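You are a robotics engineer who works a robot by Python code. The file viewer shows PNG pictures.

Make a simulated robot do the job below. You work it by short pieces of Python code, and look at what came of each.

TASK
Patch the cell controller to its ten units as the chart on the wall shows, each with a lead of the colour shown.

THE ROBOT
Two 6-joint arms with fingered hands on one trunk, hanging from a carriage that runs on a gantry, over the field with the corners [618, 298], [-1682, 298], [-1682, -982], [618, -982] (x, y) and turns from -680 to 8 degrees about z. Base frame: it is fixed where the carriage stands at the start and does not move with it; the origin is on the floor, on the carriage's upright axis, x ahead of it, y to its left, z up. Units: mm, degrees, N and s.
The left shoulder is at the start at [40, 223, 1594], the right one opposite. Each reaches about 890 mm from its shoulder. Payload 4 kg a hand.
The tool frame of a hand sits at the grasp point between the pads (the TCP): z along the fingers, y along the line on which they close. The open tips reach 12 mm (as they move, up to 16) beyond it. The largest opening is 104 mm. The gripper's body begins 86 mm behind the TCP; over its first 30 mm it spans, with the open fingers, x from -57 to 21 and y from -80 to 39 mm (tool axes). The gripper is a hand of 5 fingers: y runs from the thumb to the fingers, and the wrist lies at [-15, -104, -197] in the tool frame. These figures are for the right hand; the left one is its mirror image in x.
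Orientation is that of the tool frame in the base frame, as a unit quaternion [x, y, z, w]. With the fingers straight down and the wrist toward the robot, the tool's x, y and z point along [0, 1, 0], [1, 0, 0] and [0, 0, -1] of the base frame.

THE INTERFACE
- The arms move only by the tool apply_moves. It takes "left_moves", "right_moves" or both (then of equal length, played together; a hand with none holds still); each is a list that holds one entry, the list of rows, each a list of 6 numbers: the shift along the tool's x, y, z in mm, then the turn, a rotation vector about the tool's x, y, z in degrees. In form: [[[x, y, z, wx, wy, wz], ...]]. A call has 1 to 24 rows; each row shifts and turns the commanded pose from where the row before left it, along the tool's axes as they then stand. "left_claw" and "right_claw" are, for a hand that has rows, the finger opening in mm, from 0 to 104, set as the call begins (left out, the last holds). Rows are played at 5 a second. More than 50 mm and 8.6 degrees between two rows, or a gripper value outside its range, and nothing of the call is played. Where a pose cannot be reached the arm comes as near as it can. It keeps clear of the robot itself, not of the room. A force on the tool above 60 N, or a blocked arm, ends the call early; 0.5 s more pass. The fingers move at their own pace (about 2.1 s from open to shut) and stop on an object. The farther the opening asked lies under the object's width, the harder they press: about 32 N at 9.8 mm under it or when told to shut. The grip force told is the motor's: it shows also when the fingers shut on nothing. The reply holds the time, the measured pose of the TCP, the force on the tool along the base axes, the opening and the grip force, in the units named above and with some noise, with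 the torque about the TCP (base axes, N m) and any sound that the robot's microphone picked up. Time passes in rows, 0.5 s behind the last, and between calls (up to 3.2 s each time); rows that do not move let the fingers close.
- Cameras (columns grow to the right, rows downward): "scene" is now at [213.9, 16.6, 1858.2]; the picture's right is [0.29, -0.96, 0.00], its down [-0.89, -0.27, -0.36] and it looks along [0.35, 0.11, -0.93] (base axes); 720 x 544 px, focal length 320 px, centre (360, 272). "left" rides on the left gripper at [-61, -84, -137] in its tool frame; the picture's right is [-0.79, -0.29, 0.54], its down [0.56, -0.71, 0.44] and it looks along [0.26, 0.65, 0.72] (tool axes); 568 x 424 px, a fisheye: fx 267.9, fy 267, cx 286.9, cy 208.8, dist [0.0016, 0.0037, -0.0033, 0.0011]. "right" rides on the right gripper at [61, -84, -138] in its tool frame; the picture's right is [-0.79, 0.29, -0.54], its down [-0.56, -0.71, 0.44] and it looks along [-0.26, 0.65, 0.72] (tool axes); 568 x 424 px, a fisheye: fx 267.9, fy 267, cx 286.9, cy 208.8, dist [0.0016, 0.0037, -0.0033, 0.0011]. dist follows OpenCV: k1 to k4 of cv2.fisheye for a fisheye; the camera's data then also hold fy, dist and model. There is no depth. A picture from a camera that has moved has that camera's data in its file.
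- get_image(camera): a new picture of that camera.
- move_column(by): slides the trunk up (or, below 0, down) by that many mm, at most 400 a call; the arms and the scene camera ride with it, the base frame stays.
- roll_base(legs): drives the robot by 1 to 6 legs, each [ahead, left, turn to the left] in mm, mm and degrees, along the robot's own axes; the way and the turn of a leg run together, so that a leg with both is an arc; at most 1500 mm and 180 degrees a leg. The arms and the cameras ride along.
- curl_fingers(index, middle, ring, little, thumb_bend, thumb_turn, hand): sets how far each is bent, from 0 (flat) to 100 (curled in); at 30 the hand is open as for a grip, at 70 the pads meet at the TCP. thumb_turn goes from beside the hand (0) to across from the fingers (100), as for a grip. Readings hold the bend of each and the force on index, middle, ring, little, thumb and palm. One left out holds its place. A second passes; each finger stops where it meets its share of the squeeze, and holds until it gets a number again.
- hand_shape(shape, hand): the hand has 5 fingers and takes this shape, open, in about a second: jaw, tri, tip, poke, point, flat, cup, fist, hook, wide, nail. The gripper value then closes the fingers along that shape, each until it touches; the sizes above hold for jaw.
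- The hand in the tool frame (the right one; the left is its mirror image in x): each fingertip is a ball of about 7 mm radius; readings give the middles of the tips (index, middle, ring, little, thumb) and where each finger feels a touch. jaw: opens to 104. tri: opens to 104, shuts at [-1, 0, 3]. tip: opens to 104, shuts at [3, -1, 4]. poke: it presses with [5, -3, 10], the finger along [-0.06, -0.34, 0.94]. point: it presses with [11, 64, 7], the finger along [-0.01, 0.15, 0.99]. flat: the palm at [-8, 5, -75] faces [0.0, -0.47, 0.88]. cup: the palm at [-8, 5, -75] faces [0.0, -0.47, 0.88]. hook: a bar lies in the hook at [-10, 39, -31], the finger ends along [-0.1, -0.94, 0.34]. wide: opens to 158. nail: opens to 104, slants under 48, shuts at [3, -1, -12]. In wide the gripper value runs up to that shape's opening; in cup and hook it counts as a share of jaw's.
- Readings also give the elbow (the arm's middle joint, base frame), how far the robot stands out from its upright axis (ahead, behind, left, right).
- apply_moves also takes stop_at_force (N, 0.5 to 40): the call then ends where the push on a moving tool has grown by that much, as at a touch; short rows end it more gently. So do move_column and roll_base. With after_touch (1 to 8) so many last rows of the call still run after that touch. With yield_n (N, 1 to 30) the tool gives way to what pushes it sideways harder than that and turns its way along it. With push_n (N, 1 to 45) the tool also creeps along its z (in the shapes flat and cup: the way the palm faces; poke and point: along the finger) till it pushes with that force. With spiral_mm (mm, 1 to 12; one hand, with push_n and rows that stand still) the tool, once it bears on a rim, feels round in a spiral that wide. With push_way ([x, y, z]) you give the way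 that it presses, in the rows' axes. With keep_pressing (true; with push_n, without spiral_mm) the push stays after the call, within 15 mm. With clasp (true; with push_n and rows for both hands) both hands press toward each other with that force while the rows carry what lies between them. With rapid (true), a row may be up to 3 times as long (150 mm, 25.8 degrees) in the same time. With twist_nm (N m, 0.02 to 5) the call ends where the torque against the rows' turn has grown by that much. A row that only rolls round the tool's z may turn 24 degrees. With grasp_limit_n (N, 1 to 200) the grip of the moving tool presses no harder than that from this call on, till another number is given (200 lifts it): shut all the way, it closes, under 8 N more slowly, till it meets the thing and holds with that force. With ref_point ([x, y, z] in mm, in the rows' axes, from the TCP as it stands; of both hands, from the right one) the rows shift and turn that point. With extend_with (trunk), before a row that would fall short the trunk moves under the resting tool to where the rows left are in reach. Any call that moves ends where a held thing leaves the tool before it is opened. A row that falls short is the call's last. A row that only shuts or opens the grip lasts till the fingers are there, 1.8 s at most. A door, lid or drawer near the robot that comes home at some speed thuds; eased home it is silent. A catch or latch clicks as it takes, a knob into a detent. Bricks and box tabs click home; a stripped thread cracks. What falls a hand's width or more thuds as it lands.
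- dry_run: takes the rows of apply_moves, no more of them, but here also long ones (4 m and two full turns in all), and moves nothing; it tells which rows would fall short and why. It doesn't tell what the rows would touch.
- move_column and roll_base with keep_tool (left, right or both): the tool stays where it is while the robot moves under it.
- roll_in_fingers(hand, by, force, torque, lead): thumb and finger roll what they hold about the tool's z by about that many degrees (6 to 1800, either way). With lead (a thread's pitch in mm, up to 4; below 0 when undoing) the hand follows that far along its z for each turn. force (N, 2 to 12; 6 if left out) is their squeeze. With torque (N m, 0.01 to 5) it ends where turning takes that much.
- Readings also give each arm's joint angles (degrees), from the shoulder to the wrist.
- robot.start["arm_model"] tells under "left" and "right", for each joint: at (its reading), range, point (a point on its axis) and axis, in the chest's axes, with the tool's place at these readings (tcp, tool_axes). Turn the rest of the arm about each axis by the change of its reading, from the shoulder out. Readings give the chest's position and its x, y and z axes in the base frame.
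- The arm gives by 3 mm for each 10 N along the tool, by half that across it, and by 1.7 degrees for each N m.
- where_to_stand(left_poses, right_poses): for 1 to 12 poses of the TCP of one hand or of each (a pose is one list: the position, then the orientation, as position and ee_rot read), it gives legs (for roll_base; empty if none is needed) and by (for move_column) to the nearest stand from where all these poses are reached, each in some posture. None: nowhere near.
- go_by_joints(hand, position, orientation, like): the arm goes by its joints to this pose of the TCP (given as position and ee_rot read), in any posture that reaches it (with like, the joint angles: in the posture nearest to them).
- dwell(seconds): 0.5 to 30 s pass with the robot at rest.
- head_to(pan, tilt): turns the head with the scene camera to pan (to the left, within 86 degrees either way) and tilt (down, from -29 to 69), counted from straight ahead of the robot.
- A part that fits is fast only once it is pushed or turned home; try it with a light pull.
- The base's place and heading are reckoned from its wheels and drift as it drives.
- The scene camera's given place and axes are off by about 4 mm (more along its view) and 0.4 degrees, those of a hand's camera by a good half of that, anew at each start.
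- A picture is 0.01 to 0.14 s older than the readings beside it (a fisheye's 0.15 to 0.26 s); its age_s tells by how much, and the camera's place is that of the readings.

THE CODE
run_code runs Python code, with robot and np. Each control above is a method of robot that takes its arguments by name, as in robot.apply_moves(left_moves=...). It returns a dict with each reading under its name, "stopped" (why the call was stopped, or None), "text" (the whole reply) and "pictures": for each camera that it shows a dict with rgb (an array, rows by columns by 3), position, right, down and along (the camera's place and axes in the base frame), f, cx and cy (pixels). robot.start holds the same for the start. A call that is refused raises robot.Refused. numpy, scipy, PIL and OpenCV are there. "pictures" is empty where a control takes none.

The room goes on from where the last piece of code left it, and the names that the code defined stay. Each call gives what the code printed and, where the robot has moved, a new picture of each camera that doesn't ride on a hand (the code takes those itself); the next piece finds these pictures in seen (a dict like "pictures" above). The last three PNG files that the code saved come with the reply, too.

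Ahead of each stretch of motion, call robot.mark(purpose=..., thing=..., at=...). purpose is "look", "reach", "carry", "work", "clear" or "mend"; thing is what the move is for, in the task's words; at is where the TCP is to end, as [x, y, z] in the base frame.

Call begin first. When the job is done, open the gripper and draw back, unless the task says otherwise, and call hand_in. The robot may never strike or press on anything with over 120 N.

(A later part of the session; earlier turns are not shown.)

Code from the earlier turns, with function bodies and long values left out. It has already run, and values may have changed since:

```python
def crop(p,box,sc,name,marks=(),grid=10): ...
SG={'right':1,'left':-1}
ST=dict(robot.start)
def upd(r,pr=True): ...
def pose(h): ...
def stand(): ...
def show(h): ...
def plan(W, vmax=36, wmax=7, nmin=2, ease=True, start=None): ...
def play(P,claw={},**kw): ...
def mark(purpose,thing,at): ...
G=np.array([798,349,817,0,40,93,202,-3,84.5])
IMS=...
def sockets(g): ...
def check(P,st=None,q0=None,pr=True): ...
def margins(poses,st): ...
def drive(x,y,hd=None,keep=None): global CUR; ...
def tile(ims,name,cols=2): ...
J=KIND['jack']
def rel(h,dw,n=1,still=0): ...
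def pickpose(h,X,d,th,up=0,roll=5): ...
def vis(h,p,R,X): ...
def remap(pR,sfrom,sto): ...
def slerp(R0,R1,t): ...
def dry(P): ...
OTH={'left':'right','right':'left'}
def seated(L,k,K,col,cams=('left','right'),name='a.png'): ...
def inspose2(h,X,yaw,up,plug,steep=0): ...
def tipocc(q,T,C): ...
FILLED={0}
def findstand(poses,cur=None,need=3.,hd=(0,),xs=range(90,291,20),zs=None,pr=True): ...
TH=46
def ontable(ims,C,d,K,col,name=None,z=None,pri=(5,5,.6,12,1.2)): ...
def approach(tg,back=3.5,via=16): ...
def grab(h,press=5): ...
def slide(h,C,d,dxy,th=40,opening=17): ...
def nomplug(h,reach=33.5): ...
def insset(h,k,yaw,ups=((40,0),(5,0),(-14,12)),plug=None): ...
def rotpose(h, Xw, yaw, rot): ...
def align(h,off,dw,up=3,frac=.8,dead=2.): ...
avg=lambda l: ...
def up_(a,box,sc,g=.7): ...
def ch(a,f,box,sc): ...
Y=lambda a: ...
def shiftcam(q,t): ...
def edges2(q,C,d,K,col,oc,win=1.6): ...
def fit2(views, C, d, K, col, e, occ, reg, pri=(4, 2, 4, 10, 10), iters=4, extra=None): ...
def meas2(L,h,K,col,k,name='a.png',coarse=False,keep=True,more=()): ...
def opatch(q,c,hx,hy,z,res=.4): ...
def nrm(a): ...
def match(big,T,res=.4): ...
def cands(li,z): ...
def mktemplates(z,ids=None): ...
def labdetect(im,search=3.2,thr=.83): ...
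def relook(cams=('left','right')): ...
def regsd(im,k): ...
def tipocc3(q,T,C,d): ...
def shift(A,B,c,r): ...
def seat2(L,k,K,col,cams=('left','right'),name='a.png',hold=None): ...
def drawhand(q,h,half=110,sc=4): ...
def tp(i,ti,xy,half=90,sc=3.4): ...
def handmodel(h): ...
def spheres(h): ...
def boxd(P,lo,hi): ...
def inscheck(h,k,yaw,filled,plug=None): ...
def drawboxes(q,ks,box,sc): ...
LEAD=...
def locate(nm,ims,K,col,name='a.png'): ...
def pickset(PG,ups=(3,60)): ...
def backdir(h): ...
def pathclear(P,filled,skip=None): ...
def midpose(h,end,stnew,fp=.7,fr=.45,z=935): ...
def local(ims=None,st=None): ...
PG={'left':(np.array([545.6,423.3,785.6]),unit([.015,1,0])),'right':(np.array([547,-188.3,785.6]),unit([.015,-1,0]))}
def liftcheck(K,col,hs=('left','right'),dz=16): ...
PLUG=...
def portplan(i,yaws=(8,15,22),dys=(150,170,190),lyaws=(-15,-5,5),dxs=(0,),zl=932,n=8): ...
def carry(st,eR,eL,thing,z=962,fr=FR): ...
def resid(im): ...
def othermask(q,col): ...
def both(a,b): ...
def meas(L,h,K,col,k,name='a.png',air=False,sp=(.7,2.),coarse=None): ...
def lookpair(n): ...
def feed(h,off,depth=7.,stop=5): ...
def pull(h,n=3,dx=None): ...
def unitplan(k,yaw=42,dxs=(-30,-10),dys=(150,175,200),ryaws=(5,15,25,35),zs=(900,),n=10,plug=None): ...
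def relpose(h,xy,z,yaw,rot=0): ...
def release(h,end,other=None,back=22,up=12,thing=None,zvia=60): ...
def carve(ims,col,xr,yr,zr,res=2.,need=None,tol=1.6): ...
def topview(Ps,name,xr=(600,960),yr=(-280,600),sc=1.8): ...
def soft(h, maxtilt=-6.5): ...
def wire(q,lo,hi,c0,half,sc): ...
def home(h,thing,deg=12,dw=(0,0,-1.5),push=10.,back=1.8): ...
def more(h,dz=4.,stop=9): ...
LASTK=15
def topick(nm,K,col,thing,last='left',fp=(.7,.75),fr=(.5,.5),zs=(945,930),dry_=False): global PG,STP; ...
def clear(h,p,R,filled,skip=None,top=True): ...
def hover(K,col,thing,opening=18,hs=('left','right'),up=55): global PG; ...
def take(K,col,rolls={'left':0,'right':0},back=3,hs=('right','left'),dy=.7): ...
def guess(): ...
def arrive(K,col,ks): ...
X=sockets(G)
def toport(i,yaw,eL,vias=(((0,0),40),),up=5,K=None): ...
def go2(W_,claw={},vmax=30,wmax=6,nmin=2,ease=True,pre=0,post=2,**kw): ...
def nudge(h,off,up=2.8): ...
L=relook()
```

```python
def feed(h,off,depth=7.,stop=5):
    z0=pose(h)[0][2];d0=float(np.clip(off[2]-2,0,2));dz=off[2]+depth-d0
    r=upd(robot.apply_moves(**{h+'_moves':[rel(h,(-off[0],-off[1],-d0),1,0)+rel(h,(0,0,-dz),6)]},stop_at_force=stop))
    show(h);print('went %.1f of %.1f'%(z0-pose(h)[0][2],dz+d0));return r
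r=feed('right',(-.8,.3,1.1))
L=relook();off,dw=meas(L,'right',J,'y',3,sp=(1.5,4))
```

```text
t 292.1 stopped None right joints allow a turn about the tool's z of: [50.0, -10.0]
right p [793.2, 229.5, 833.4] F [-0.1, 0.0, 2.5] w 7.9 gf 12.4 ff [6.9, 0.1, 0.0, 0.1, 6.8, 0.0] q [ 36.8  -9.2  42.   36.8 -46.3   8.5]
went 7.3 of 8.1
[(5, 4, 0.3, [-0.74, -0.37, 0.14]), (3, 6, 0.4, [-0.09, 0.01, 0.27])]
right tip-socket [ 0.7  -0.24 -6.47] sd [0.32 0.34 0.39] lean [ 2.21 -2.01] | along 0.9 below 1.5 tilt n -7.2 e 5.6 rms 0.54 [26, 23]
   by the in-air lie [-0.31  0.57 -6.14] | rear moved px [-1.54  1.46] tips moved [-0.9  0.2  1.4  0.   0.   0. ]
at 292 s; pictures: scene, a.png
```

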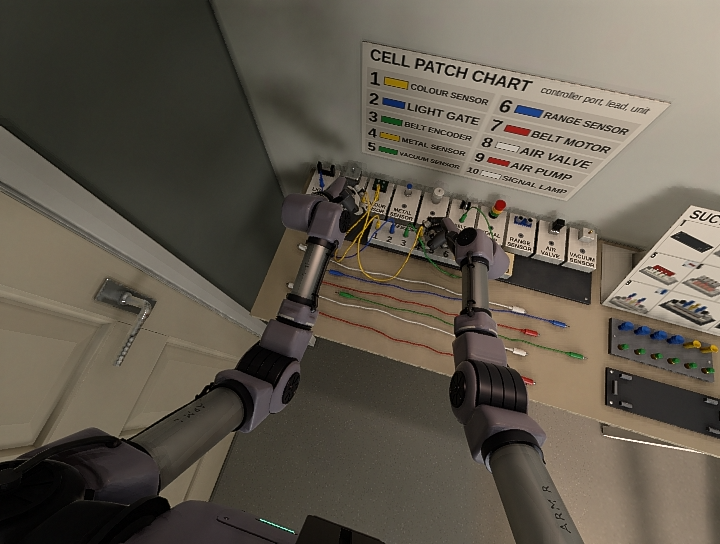

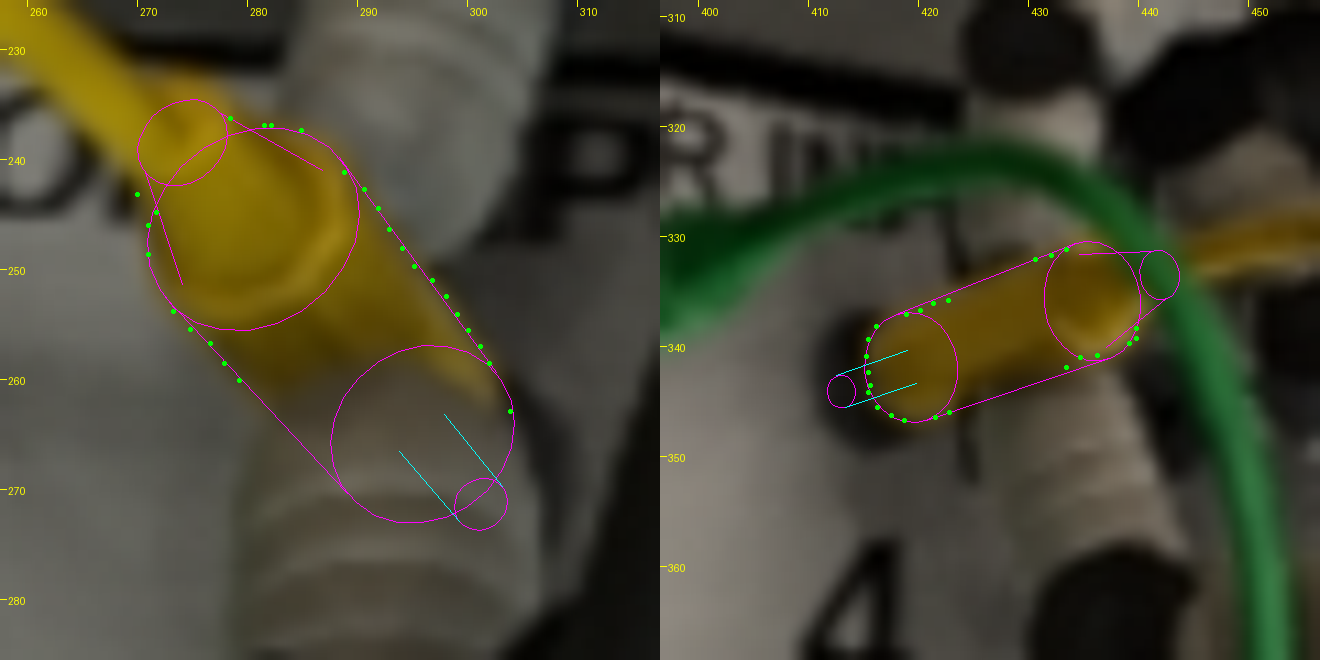

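```python
def finish(h,k,K,col,thing,deg=12,dw=(0,0,-1.5),push=11.):
    global LASTK
    sn=home(h,thing,deg,dw,push)
    if not sn and ST[h+'_force'][2]<15: sn=more(h,3.5)
    if sn:
        mark('work','light pull on the '+thing.replace(' into ',' in '),pose(h)[0]+[0,0,2]);pull(h);FILLED.add(k);LASTK=k
    L=relook();seated(L,k,K,col);return sn,L
sn,L=finish('right',3,J,'y','yellow plug into controller port 4',12,(0.5,-0.5,-1.5),10.5)
```

```text
chk right rows 4 err 0.0 margin 3.2 dq 5 minq6 46 [ 34.81 -13.41  46.21  16.68 -46.13  15.64]
t 293.6 stopped None right joints allow a turn about the tool's z of: [50.0, -30.0]
right p [792.9, 229.4, 831.5] F [-2.2, 0.6, 5.5] w 5.2 gf 20.4 ff [19.1, 0.0, 0.1, 0.0, 21.4, 0.1] q [ 35.3 -13.5  45.5  16.8 -46.1  15.9]
t 295.4 stopped None right joints allow a turn about the tool's z of: [40.0, -20.0] | heard: snap
right p [794.0, 228.5, 822.7] F [0.7, -0.5, 9.3] w 6.7 gf 19.2 ff [20.3, 0.0, 0.0, 0.0, 20.6, 0.1] q [ 35.6 -13.3  43.4  17.6 -44.1  14.9]
went 8.8 SNAP
t 296.9 stopped None right joints allow a turn about the tool's z of: [50.0, -30.0]
right p [791.7, 227.5, 827.6] F [1.4, -2.0, -1.6] w 3.1 gf 13.7 ff [15.2, 0.1, 0.0, 0.0, 12.9, 0.0] q [ 35.1 -13.4  44.8  17.  -45.4  15.5]
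pull: rose 4.9 mean [2.68, -1.9, -3.17]
[(5, 4, 0.32, [-0.4, -0.04, 0.0]), (2, 10, 1.16, [0.79, -0.01, -0.51])]
front face - socket [ 0.01 -0.11  0.13] lean [ 2.08 -2.91] rms 0.87 [40, 23]
at 297 s; pictures: scene, a.png
```

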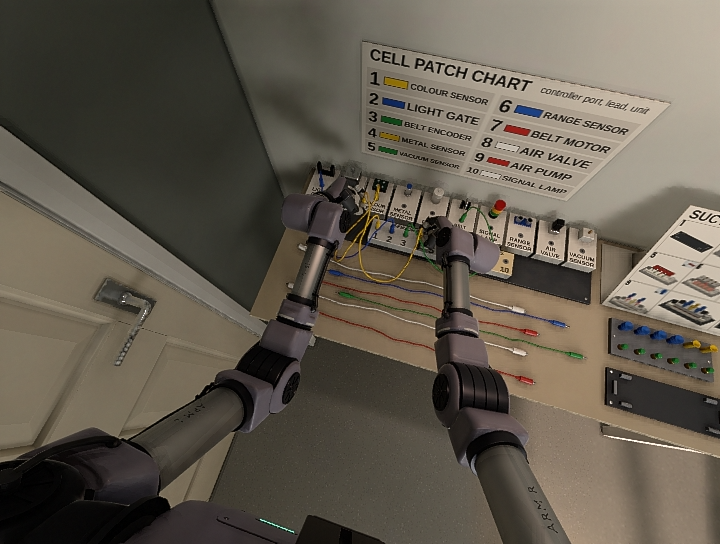

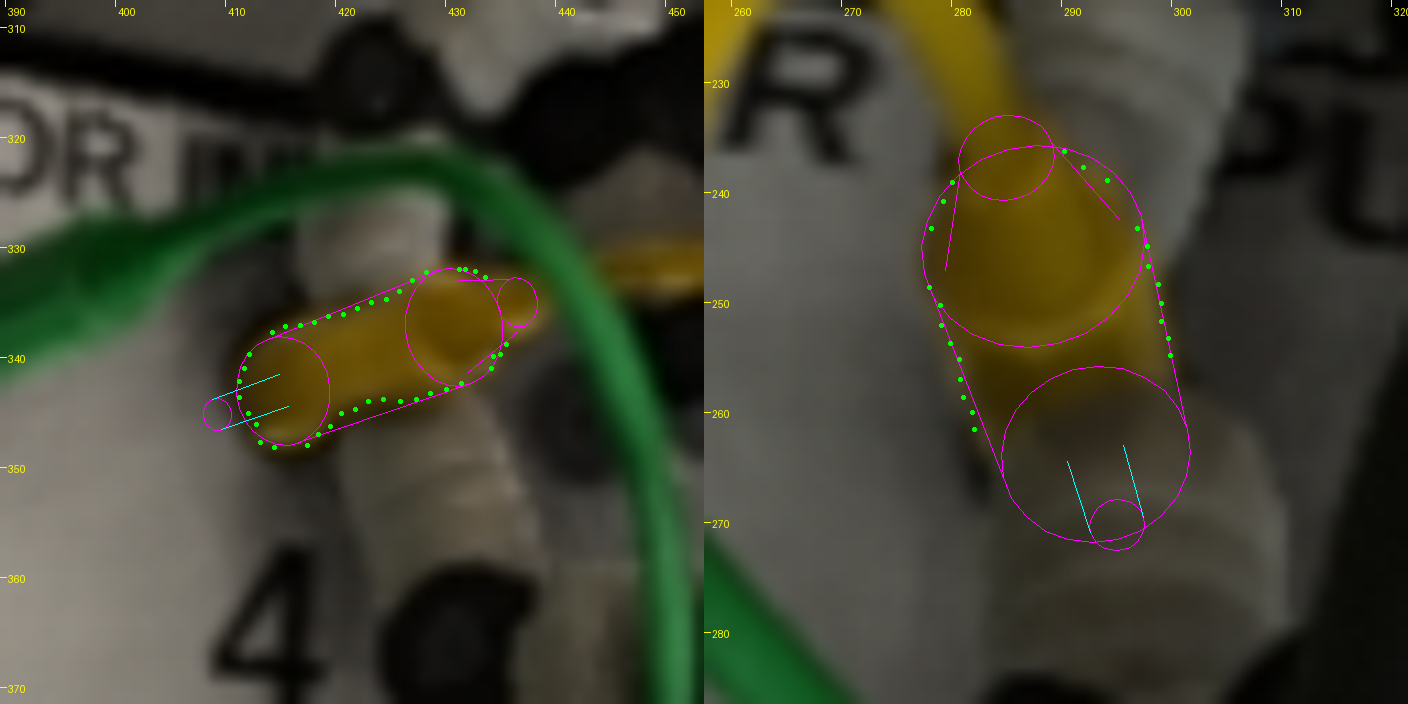

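```python
def release(h,end,other=None,vias=((22,0,12),(36,0,60)),thing=None,post=0):
    # vias: (back along the fingers, toward the index side, up)
    p,R=pose(h);b=backdir(h);o=OTH[h];u=np.cross([0,0,1.],b)*SG[h];n=len(vias)
    Wp={h:[(p+v[0]*b+v[1]*u+[0,0,v[2]],slerp(R,end[1],.2*(v[2]>40))) for v in vias]+[end]}
    if other is not None:
        p2,R2=pose(o);T=np.cumsum([np.linalg.norm(a[0]-b_) for a,b_ in zip(Wp[h],[p]+[w[0] for w in Wp[h]])]);T/=T[-1]
        Wp[o]=[(p2+(other[0]-p2)*[s,s,s**.55],slerp(R2,other[1],s**1.3)) for s in T]
    P=plan(Wp,26,6);pathclear(P,FILLED,LASTK)
    if thing: mark('clear',thing,end[0])
    return go2(Wp,claw={h:22},pre=2,vmax=26,post=post)
ST3=(195,105,stand()[2],0)
print(backdir('right'),np.cross([0,0,1.],backdir('right'))*SG['right'])
eR=relpose('right',(672,-42),950,14);eL=relpose('left',(660,170),956,30)
print(eR[0],eL[0],margins([('right',*eR),('left',*eL)],stand()))
r=release('right',eR,eL,vias=((16,0,6),(30,18,30),(36,22,75)),thing='yellow plug in controller port 4');show('left')
mark('carry','yellow lead plug to the metal sensor',inspose2('left',X[13],38,5,PLUG['left'])[0])
drive(*ST3[:2],ST3[3])
L=arrive(J,'y',(13,None))
```

```text
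[ 0.12 -0.99  0.  ] [ 0.99  0.12 -0.  ]
[816.54 212.94 938.08] [810.27 413.7  944.08] [9.11 4.17]
 clear right ('ctrl', (9.7, 'l1'), 1)
 clear left ('plug0', (79.2, 't2'), 1)
 chk right rows 8 err 0.0 margin 3.9 dq 5 minq6 47 [ 38.97  -8.88  58.27  31.05 -63.75  10.68]
 chk left rows 8 err 0.0 margin 4.2 dq 2 minq6 54 [ 21.48  -8.56  82.23  -2.74 -54.05  56.56]
t 299.9 stopped None left joints allow a turn about the tool's z of: [120.0, -110.0] | right joints allow a turn about the tool's z of: [70.0, -30.0]
left p [810.3, 414.8, 944.6] F [0.4, -0.2, -0.6] w 6.8 gf 5.5 ff [4.5, 0.1, 0.0, 0.0, 4.5, 0.1] q [ 21.5  -8.6  82.1  -2.8 -53.8  56.8]
t 301.7 stopped None 
stand [ 192.2   101.3  1355.      0.09]
[(4, 12, 0.41, [-0.43, 0.59, 0.57]), (6, 20, 0.33, [0.3, -0.16, -0.11]), (10, 0, 0.18, [-0.07, -0.06, -0.01])]
left p [855.6, 267.2, 944.2] F [0.3, -1.2, -0.7] w 6.8 gf 5.3 ff [4.4, 0.0, 0.1, 0.0, 4.4, 0.1] q [ 21.5  -8.6  82.1  -2.8 -53.8  56.8]
left tip-socket [-30.95 -16.39 100.1 ] sd [0.35 0.51 0.26] lean [0.36 5.07] | along 7.4 below 3.4 tilt n -4.2 e 2.8 rms 0.76 [19, 36]
left tip-socket [-30.94 -16.36 100.06] sd [0.35 0.5  0.25] lean [0.39 5.11] | along 7.5 below 3.4 tilt n -4.2 e 2.8 rms 0.76 [19, 37]
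right p [865.5, 66.8, 937.8] F [-1.0, 0.0, -0.4] w 22.6 gf 0.0 ff [0.1, 0.1, 0.0, 0.0, 0.1, 0.0] q [ 39.4  -8.7  57.5  31.4 -63.5  10.4]
at 302 s; pictures: scene, a.png, b.png
```

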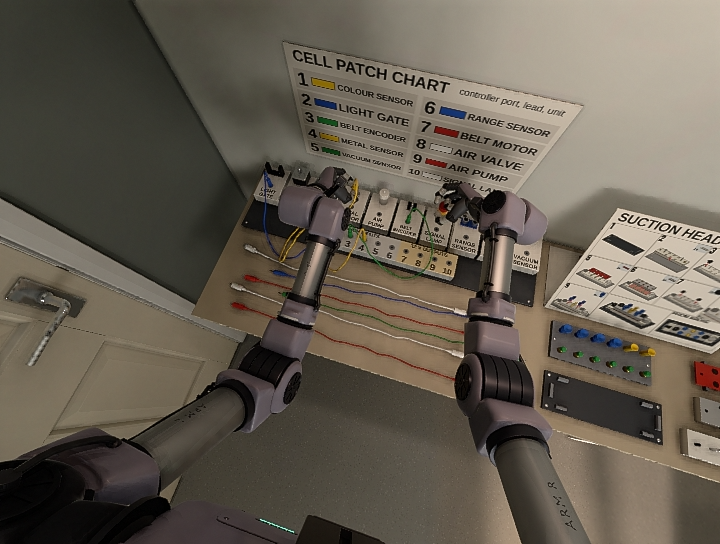

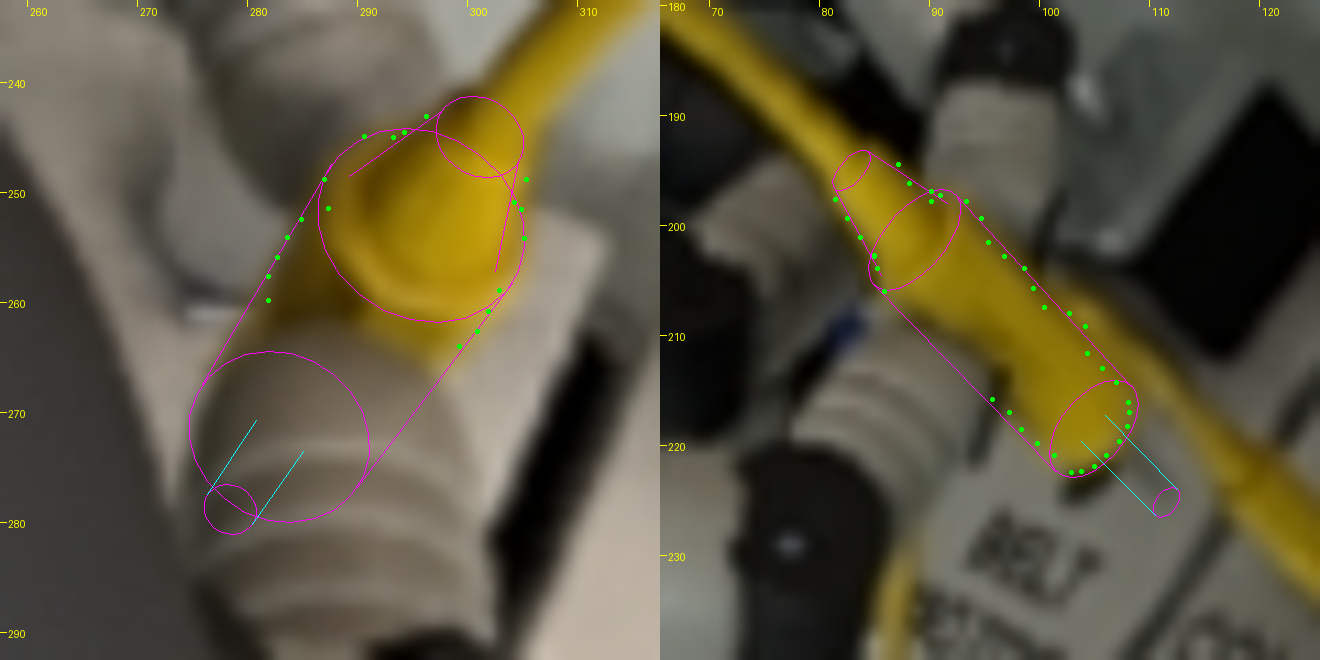

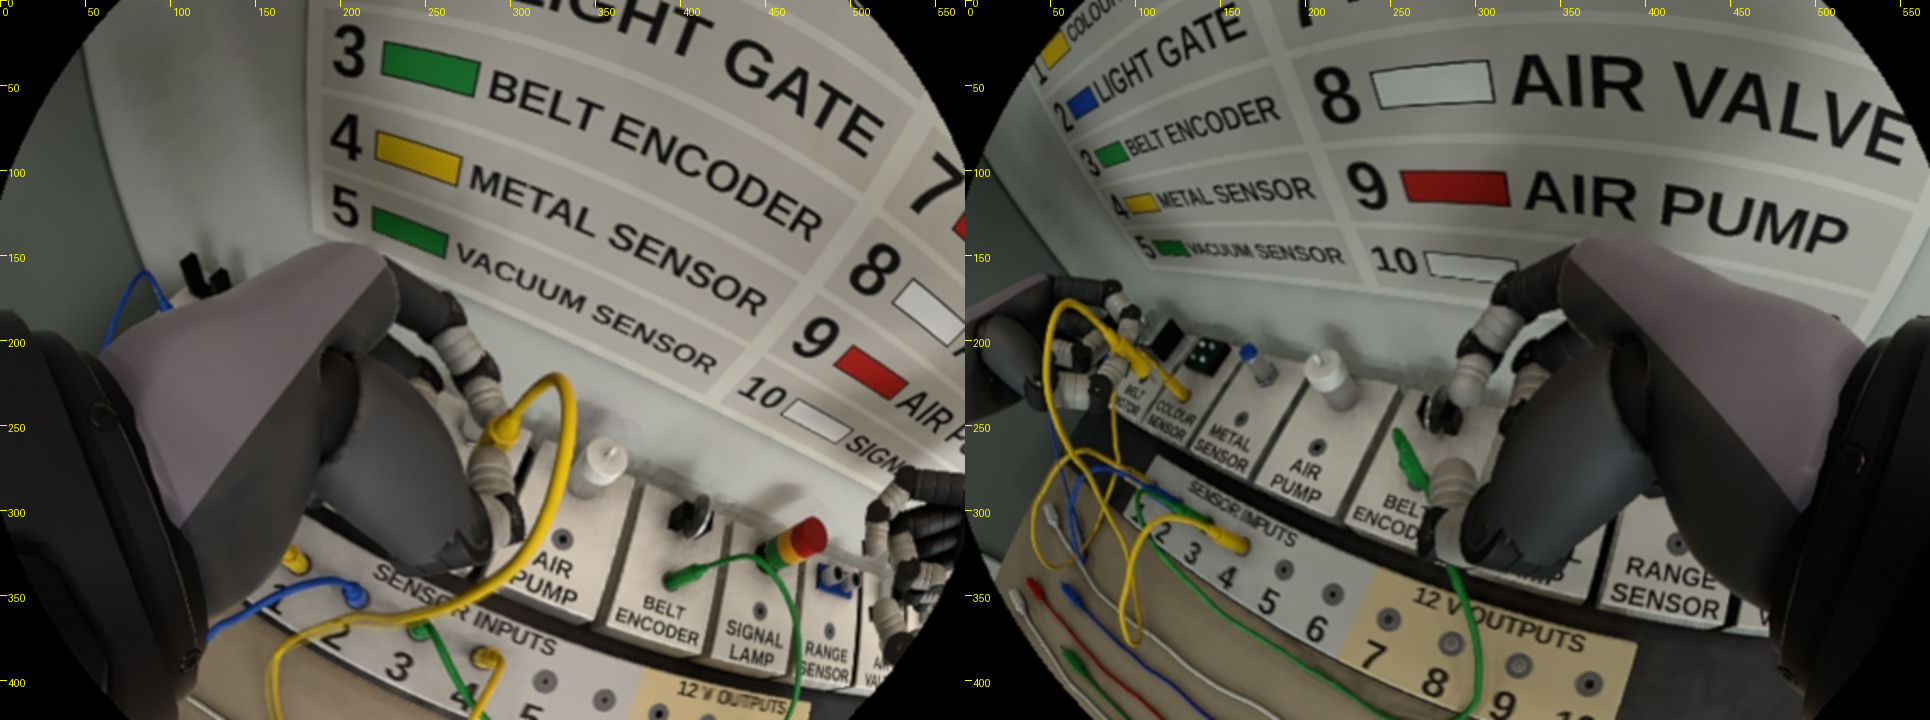

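```python
pl=soft('left')
for yaw in(30,34,38,42):
    w={}
    for _,p,R in insset('left',13,yaw,((0,0),(-6,0),(-7,12),(-14,12)),pl):
        for nm,v in clear('left',p,R,FILLED,13):
            if nm not in w or v[0]<w[nm][0]: w[nm]=v
    print(yaw,sorted(w.items(),key=lambda kv:kv[1][0])[:5],margins(insset('left',13,yaw,plug=pl),stand()))
eR=rotpose('right',(872,140,940),15,0);print(margins([('right',*eR)],stand()),vis('right',*eR,X[13]+[0,0,20]))
```

```text
30 [('plug12', (2.0, 'r1')), ('units', (5.7, 'l1')), ('orn13', (10.5, 'i2')), ('orn12', (23.2, 'i1')), ('ctrl', (23.5, 'l2'))] [11.06 10.78  8.01]
34 [('units', (5.7, 'l1')), ('plug12', (6.5, 'r1')), ('orn13', (12.5, 'i2')), ('ctrl', (21.0, 'l2')), ('orn12', (21.5, 'i1'))] [ 9.49 10.18  7.88]
38 [('units', (5.7, 'l1')), ('plug12', (11.5, 'r1')), ('orn13', (14.6, 'i2')), ('ctrl', (18.7, 'l2')), ('orn12', (20.0, 'i1'))] [8.02 8.79 7.63]
42 [('units', (5.7, 'l1')), ('plug12', (16.5, 'r1')), ('orn13', (16.6, 'i2')), ('ctrl', (16.8, 'l2')), ('plug0', (17.2, 'p3'))] [6.67 7.56 7.28]
[3.88] (71.21362399847408, array([191.08, 253.21]), np.float64(321.2412771464362))
at 302 s; pictures: none, as the robot has not moved
```

```python
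def tounit(k,yaw,eR,vias=(((-8,-10),45),),up=5.5):
    X=sockets(G);pl=soft('left');eL=inspose2('left',X[k],yaw,up,pl)
    WL=[inspose2('left',X[k]+[v[0],v[1],0],yaw,u,pl) for v,u in vias]+[eL];Wp={'left':WL}
    if eR is not None:
        p,R=pose('right');n=len(WL);Wp['right']=[(p+(eR[0]-p)*s,slerp(R,eR[1],s)) for s in np.linspace(0,1,n+1)[1:]**.7]
    pathclear(plan(Wp,20,5),FILLED,k)
    r=go2(Wp,vmax=20,wmax=5);show('left');return r
tounit(13,40,eR)
L=relook();off,dw=meas(L,'left',J,'y',13);tile([crop(L[c]['p'],(0,0,568,424),1.7,None,grid=50) for c in('left','right')],'b.png')
```

```text
clear left ('orn13', (15.4, 'i2'), 7)
 clear right ('orn16', (27.4, 'l1'), 5)
 chk left rows 8 err 0.0 margin 4.1 dq 5 minq6 31 [ 27.13  -6.1   53.59  -9.28 -30.51  74.94]
 chk right rows 8 err 0.0 margin 3.9 dq 2 minq6 54 [ 44.44 -15.94  44.35  26.41 -54.23  10.5 ]
t 304.7 stopped None left joints allow a turn about the tool's z of: [20.0, -70.0] | right joints allow a turn about the tool's z of: [50.0, -20.0]
left p [891.2, 287.8, 850.6] F [-0.1, 0.4, 0.7] w 6.8 gf 5.5 ff [4.5, 0.0, 0.0, 0.0, 4.6, 0.1] q [ 27.1  -6.   53.8  -9.2 -30.6  74.8]
[(2, 5, 0.34, [-0.02, 0.13, 0.23]), (3, 15, 0.51, [-0.09, 0.25, 0.54])]
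left tip-socket [2.6  2.76 6.28] sd [0.33 0.43 0.34] lean [0.6  0.23] | along 7.8 below 3.8 tilt n -4.0 e 3.3 rms 0.65 [20, 31]
   by the in-air lie [1.41 2.66 6.5 ] | rear moved px [ 0.23 -0.4 ] tips moved [0. 0. 0. 0. 0. 0.]
at 305 s; pictures: scene, a.png, b.png
```

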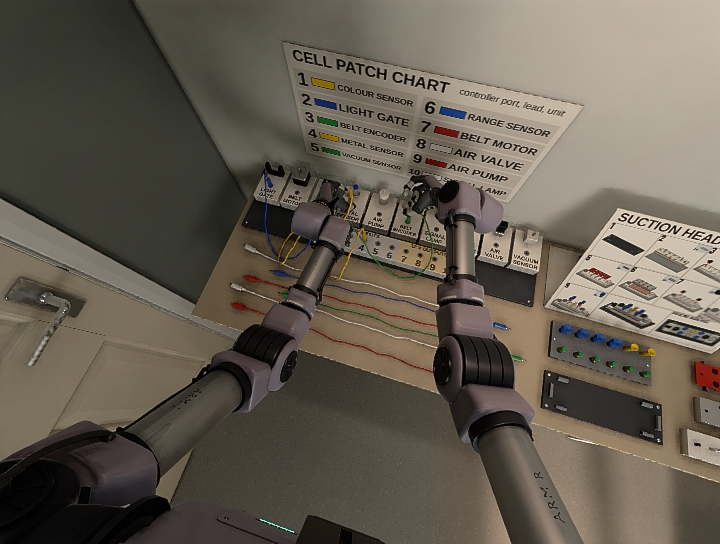

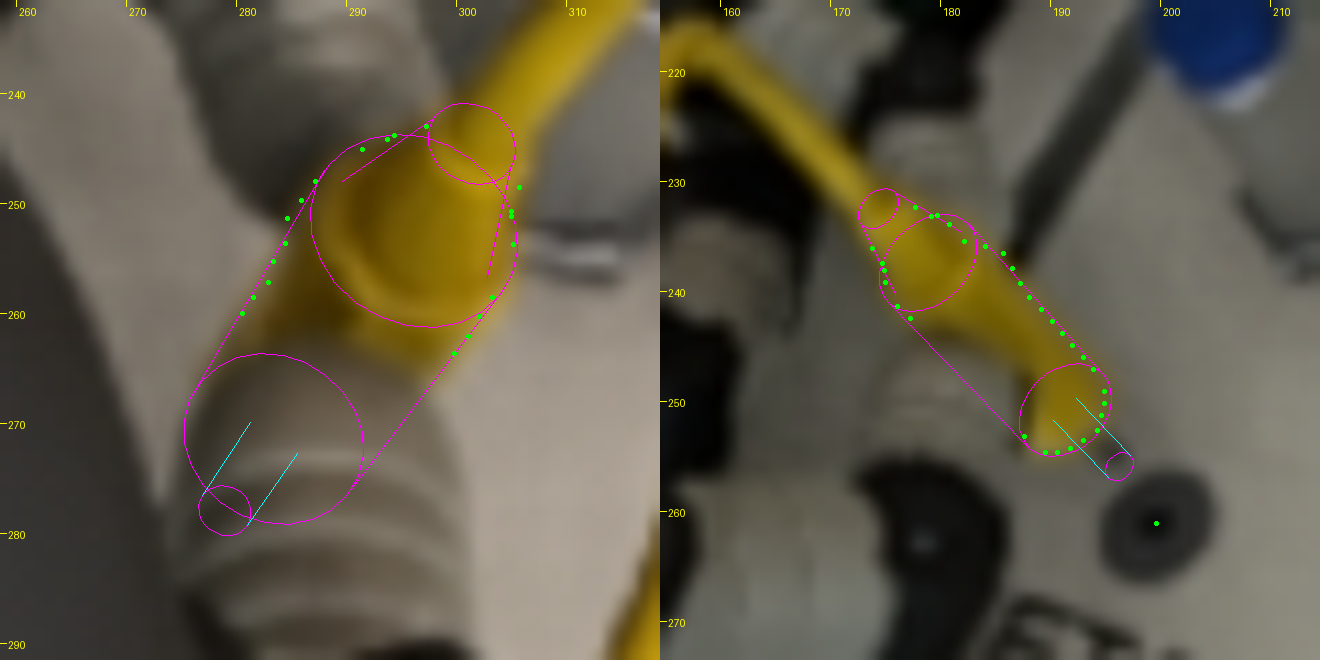

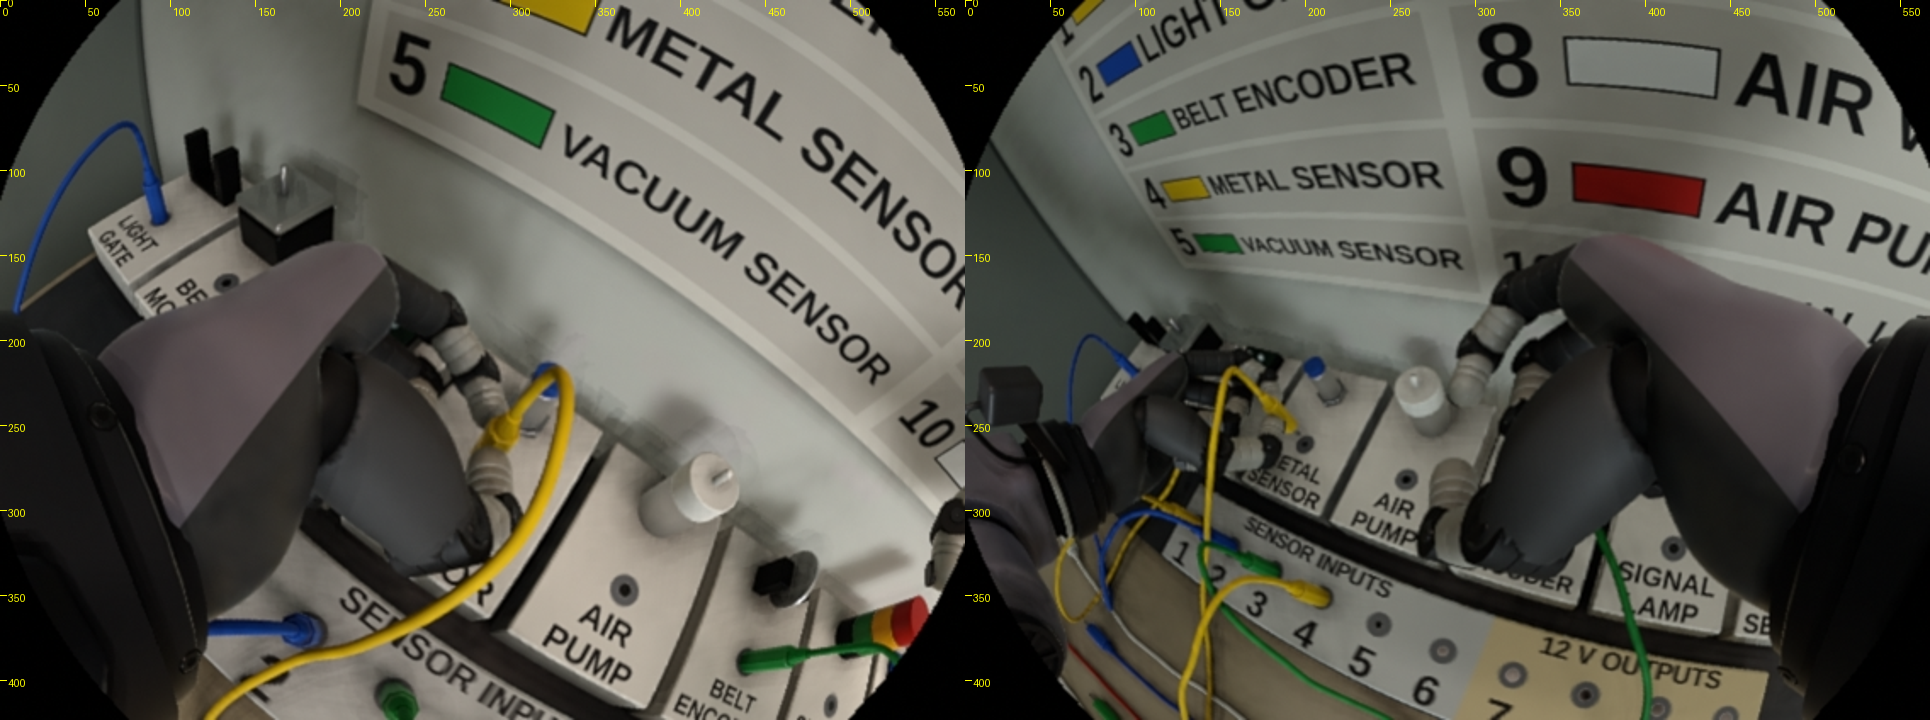

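```python
nudge('left',(2.3,2.7,6.3),3.2)
L=relook();off,dw=meas(L,'left',J,'y',13)
```

```text
t 305.7 stopped None left joints allow a turn about the tool's z of: [20.0, -70.0]
left p [889.5, 285.4, 848.3] F [-0.3, -0.3, 0.1] w 6.8 gf 5.3 ff [4.5, 0.0, 0.0, 0.1, 4.5, 0.0] q [ 27.2  -6.3  52.9  -9.8 -29.9  75.3]
[(2, 5, 0.27, [0.08, -0.74, -0.56]), (3, 15, 0.62, [-0.11, 0.44, 0.55])]
left tip-socket [ 1.91 -0.63  3.1 ] sd [0.35 0.42 0.34] lean [0.76 0.42] | along 7.5 below 3.6 tilt n -4.1 e 3.4 rms 0.60 [20, 30]
   by the in-air lie [ 0.97 -0.86  2.97] | rear moved px [ 0.35 -0.48] tips moved [0. 0. 0. 0. 0. 0.]
at 306 s; pictures: scene, a.png
```

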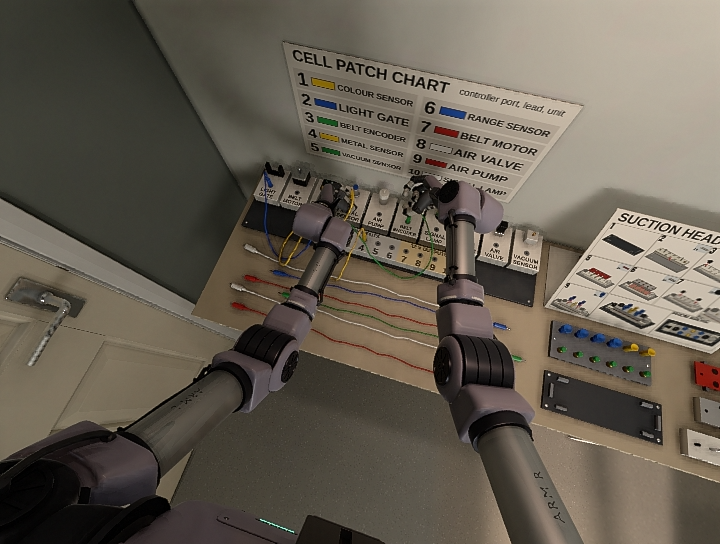

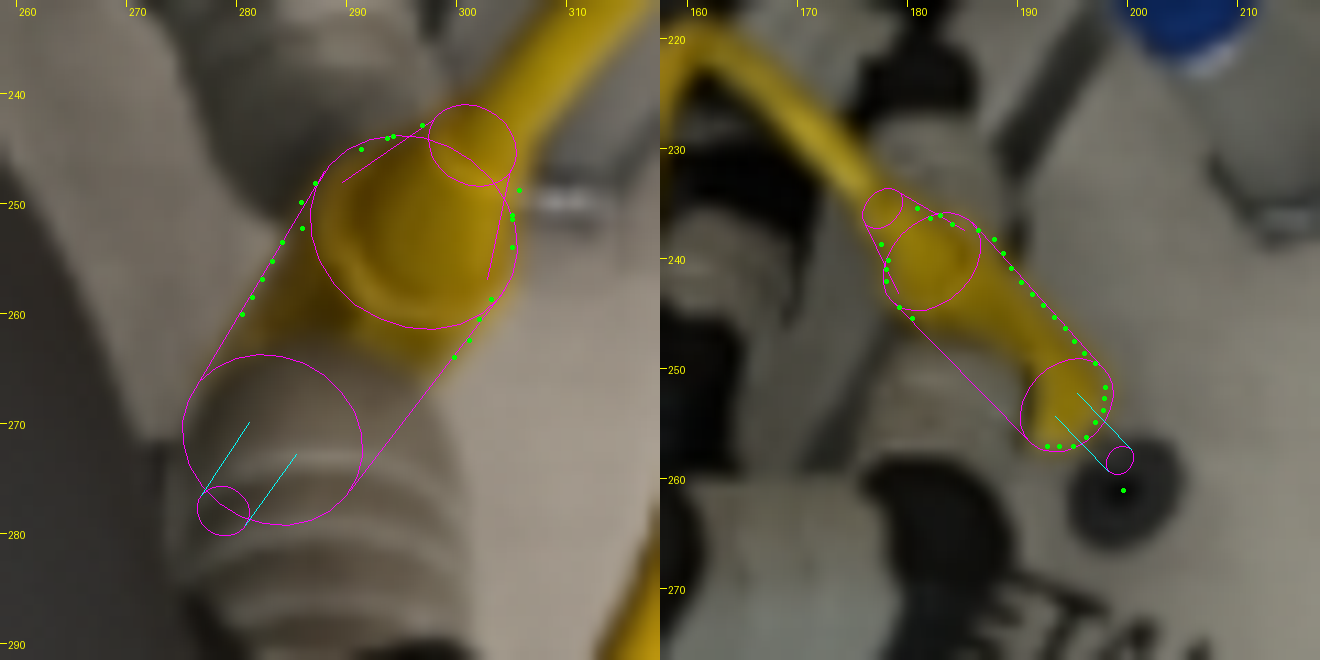

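```python
r=feed('left',(1.6,-.6,3.1))
L=relook();off,dw=meas(L,'left',J,'y',13,sp=(1.5,4))
```

```text
t 307.6 stopped None left joints allow a turn about the tool's z of: [20.0, -60.0]
left p [889.3, 286.4, 840.3] F [0.0, -0.3, 5.2] w 6.8 gf 12.0 ff [9.5, 0.1, 0.0, 0.1, 9.9, 0.0] q [ 27.1  -6.1  51.2 -10.3 -28.3  75.9]
went 8.0 of 10.1
[(2, 5, 0.33, [0.35, -0.09, 0.37]), (3, 15, 0.77, [-0.36, -0.54, 0.34])]
left tip-socket [-0.07  0.29 -4.72] sd [0.46 0.47 0.47] lean [-0.2   1.23] | along 7.3 below 4.1 tilt n -5.2 e 3.2 rms 0.66 [21, 30]
   by the in-air lie [-0.9  -0.26 -4.85] | rear moved px [ 1.08 -1.25] tips moved [0. 0. 0. 0. 0. 0.]
at 308 s; pictures: scene, a.png
```

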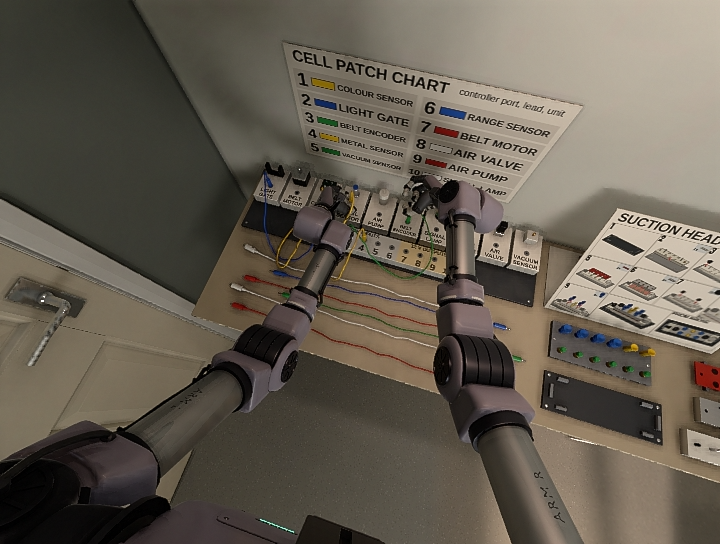

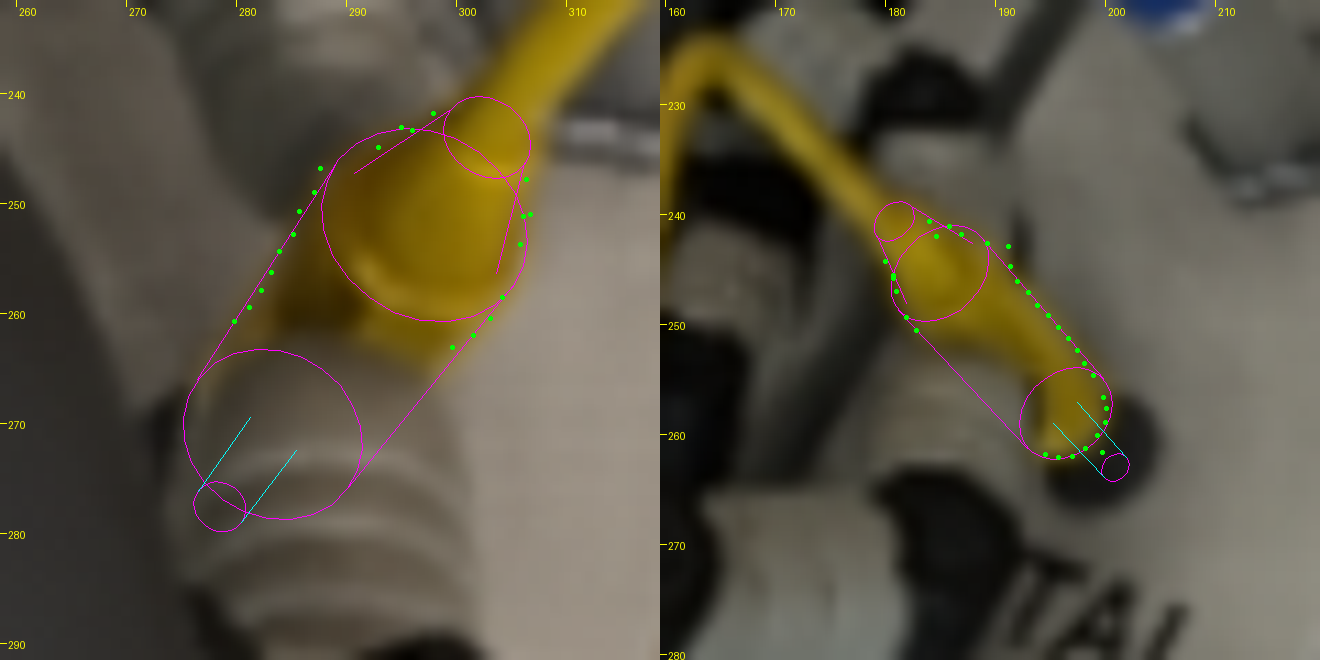

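```python
sn,L=finish('left',13,J,'y','yellow plug into the metal sensor',9,(0,0,-1.5),11.5)
```

```text
chk left rows 3 err 0.0 margin 7.6 dq 3 minq6 30 [ 30.12  -7.42  47.96 -19.54 -34.64  78.56]
t 308.5 stopped None left joints allow a turn about the tool's z of: [30.0, -50.0]
left p [888.2, 286.6, 835.7] F [1.2, -1.9, 3.5] w 4.8 gf 20.3 ff [18.0, 0.0, 0.0, 0.1, 19.0, 0.0] q [ 29.6  -7.5  48.2 -19.6 -34.   79. ]
t 310.2 stopped None left joints allow a turn about the tool's z of: [20.0, -50.0] | heard: snap
left p [888.2, 286.4, 826.5] F [0.7, 0.7, 7.9] w 5.4 gf 19.8 ff [19.5, 0.0, 0.1, 0.0, 18.4, 0.1] q [ 30.3  -7.5  45.3 -21.2 -32.1  80.5]
went 9.2 SNAP
t 311.6 stopped None left joints allow a turn about the tool's z of: [30.0, -50.0]
left p [885.9, 286.2, 829.3] F [3.2, 1.4, -3.0] w 2.8 gf 13.0 ff [14.9, 0.0, 0.1, 0.0, 11.7, 0.0] q [ 30.   -7.5  46.5 -20.5 -33.3  79.8]
pull: rose 2.8 mean [2.85, 1.64, -3.98]
[(2, 5, 0.31, [-0.29, 0.01, -0.17]), (2, 15, 0.32, [-0.2, -0.51, 0.29])]
front face - socket [ 0.07  0.51 -0.89] lean [2.5 3.2] rms 1.05 [15, 35]
at 312 s; pictures: scene, a.png
```

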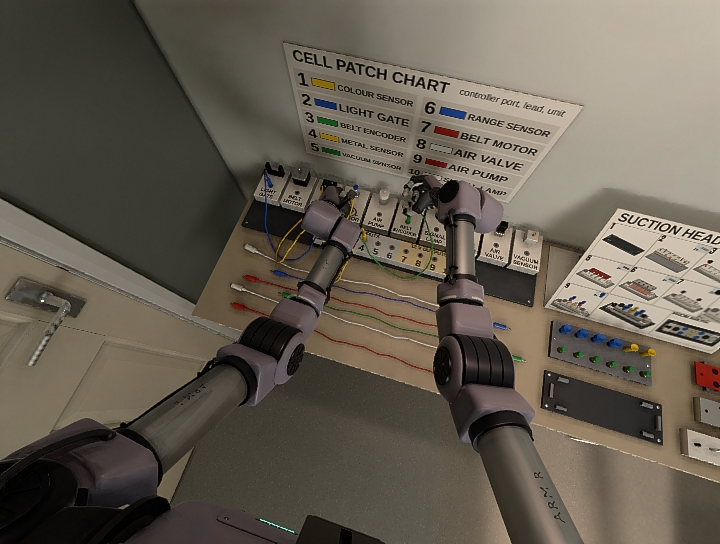

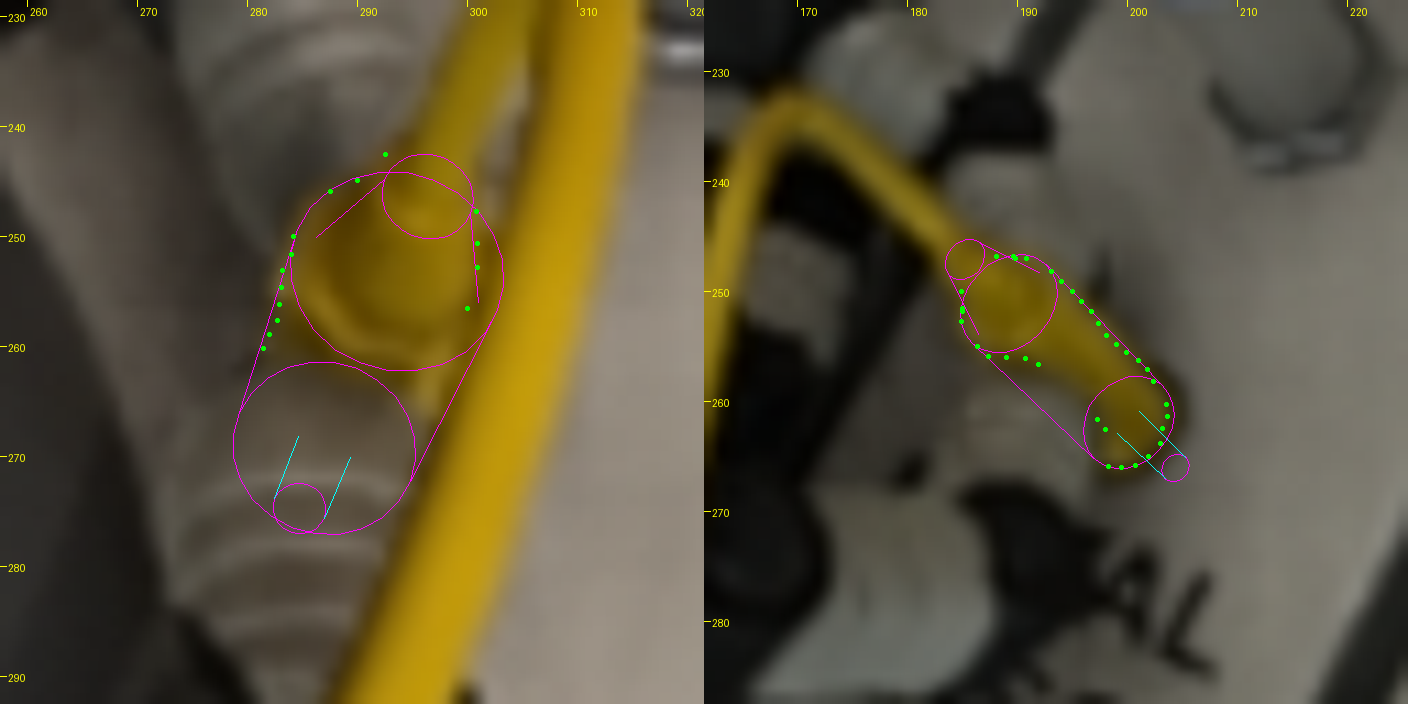

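```python
fl=set(range(20))-{4,19}
def inscheck2(h,k,yaw,filled,plug=None,ups=((3,0),(-6,0),(-7,12),(-14,12)),n=4):
    w={}
    for _,p,R in insset(h,k,yaw,ups,plug):
        for nm,v in clear(h,p,R,filled,k):
            if nm not in w or v[0]<w[nm][0]: w[nm]=v
    return sorted(w.items(),key=lambda kv:kv[1][0])[:n]
for yaw in(20,30,40,50,60,70):
    print(yaw,inscheck2('right',4,yaw,fl),findstand(insset('right',4,yaw),hd=(0,7.3),xs=range(130,330,40),pr=False))
for yaw in(30,40,50,60,75,90): print('L19',yaw,inscheck2('left',19,yaw,fl,n=3))
```

```text
20 [('plug5', (-5.2, 'r2')), ('plug6', (1.1, 'l3')), ('ctrl', (3.7, 'l1')), ('units', (9.8, 'l1'))] ((160.0, 159.29418434837055, 1355.2, 7.3), np.float64(6.045128051478448))
30 [('plug5', (1.7, 'r2')), ('units', (4.6, 'l1')), ('ctrl', (6.4, 'l2')), ('plug15', (11.3, 'p3'))] ((190.0, 158.9779354001372, 1355.2, 7.3), np.float64(6.3683387871093515))
40 [('plug15', (-0.5, 'p3')), ('units', (3.4, 'l1')), ('plug5', (6.5, 't2')), ('ctrl', (7.7, 'l2'))] ((210.0, 143.48378918715616, 1355.2, 7.3), np.float64(6.3810471689415795))
50 [('plug15', (-1.6, 'p3')), ('plug5', (0.9, 't2')), ('units', (3.4, 'l1')), ('ctrl', (9.8, 't2'))] ((240.0, 142.8267600920588, 1355.2, 7.3), np.float64(6.044859502753367))
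60 [('plug5', (-4.8, 't2')), ('plug15', (3.1, 'p3')), ('units', (3.4, 'l1')), ('plug3', (7.6, 'i2'))] ((260.0, 187.02681161142698, 1355.2, 7.3), np.float64(7.964467605572125))
70 [('plug5', (-10.6, 't2')), ('plug3', (2.9, 'i2')), ('units', (3.4, 'l1')), ('ctrl', (9.8, 't2'))] ((290.0, 171.1082497750511, 1355.2, 7.3), np.float64(7.5700852900895015))
L19 30 [('orn19', (-1.9, 'i2')), ('plug18', (2.2, 'r1')), ('units', (3.4, 'l1'))]
L19 40 [('orn19', (2.3, 'i2')), ('units', (3.4, 'l1')), ('plug18', (14.2, 'r1'))]
L19 50 [('units', (3.4, 'l1')), ('orn19', (7.2, 'i2')), ('orn18', (17.4, 'i1'))]
L19 60 [('units', (3.4, 'l1')), ('orn19', (12.2, 'i2')), ('card', (16.5, 'cam'))]
L19 75 [('card', (-1.4, 'cam')), ('units', (5.8, 'l1')), ('orn19', (18.6, 'i3'))]
L19 90 [('card', (-18.1, 'cam')), ('units', (9.0, 'l1')), ('orn19', (21.5, 't3'))]
at 312 s; pictures: none, as the robot has not moved
```

```python
def topick(nm,thing,last='left',vias=((34,0,14),(54,6,45),(65,8,90)),zs=(950,945),go_=True):
    global PG,STP
    PG={h:(np.array([c[0],c[1],785.7]),np.array([0,-SG[h]*1.,0])) for h,c in zip(('left','right'),LEAD[nm])}
    STP=(np.mean([PG[h][0][0] for h in PG])-535,np.mean([PG[h][0][1] for h in PG]),stand()[2],0)
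    print('pick stand',np.round(STP),margins(pickset(PG,(3,55)),STP))
    hov={h:pickpose(h,(C[0],C[1],789.3),d,TH,55,0) for h,(C,d) in PG.items()};best={}
    for h,z in zip(('left','right'),zs):
        for f1,f2 in((.7,.55),(.8,.55),(.8,.4),(.9,.4),(.6,.25),(.9,.25),(.4,.15)):
            m=midpose(h,hov[h],STP,f1,f2,z);p0,R0=pose(h)
            mg=margins([(h,*m),(h,p0+(m[0]-p0)*[.5,.5,.9],slerp(R0,m[1],.35))],stand()).min();best[h]=m
            cl=min([clear(h,*remap(m,stand(),tuple(np.array(stand())+s*(np.array(STP)-stand()))),FILLED)[0] for s in(0,.3,.6,1)],key=lambda c:c[1][0])
            if mg>2 and cl[1][0]>30: break
        print(h,f1,f2,m[0],mg,cl)
    if go_: return release(last,best[last],best[OTH[last]],vias=vias,thing=thing,post=0)
r=topick('B2','yellow plug in the metal sensor');show('left')
L=relook(('left','right','scene'));LA4=L
tile([crop(L[c]['p'],(0,0,568,424),1.7,None,grid=50) for c in('left','right')],'b.png')
```

```text
pick stand [ 124.  118. 1355.    0.] [4.18 1.99 4.72 2.68]
left 0.8 0.4 [746.74 391.68 950.  ] 4.740424952589287 ('plug0', (113.7, 'i3'))
right 0.8 0.55 [ 770.46 -141.53  945.  ] 3.3723636488064077 ('card', (129.2, 'l1'))
 clear left ('units', (8.1, 'l1'), 1)
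 clear right ('orn16', (32.8, 'l1'), 1)
 chk left rows 14 err 0.0 margin 4.7 dq 6 minq6 35 [ 11.96  -6.26  99.63 -26.08 -72.21  36.61]
 chk right rows 14 err 0.0 margin 2.7 dq 7 minq6 57 [ 19.27  -8.77  93.58 -15.96 -76.44   1.29]
t 316.3 stopped None left joints allow a turn about the tool's z of: [150.0, -90.0] | right joints allow a turn about the tool's z of: [10.0, -140.0]
left p [749.0, 390.8, 950.1] F [0.6, 0.4, -0.4] w 23.0 gf 0.0 ff [0.0, 0.1, 0.1, 0.0, 0.1, 0.0] q [ 12.1  -6.4  99.7 -26.  -72.1  36.4]
[(3, 10, 0.25, [0.12, 0.62, 0.19]), (8, 14, 0.38, [-0.75, -0.12, -0.56]), (11, 0, 0.2, [-0.03, -0.01, -0.02])]
at 316 s; pictures: scene, b.png
```

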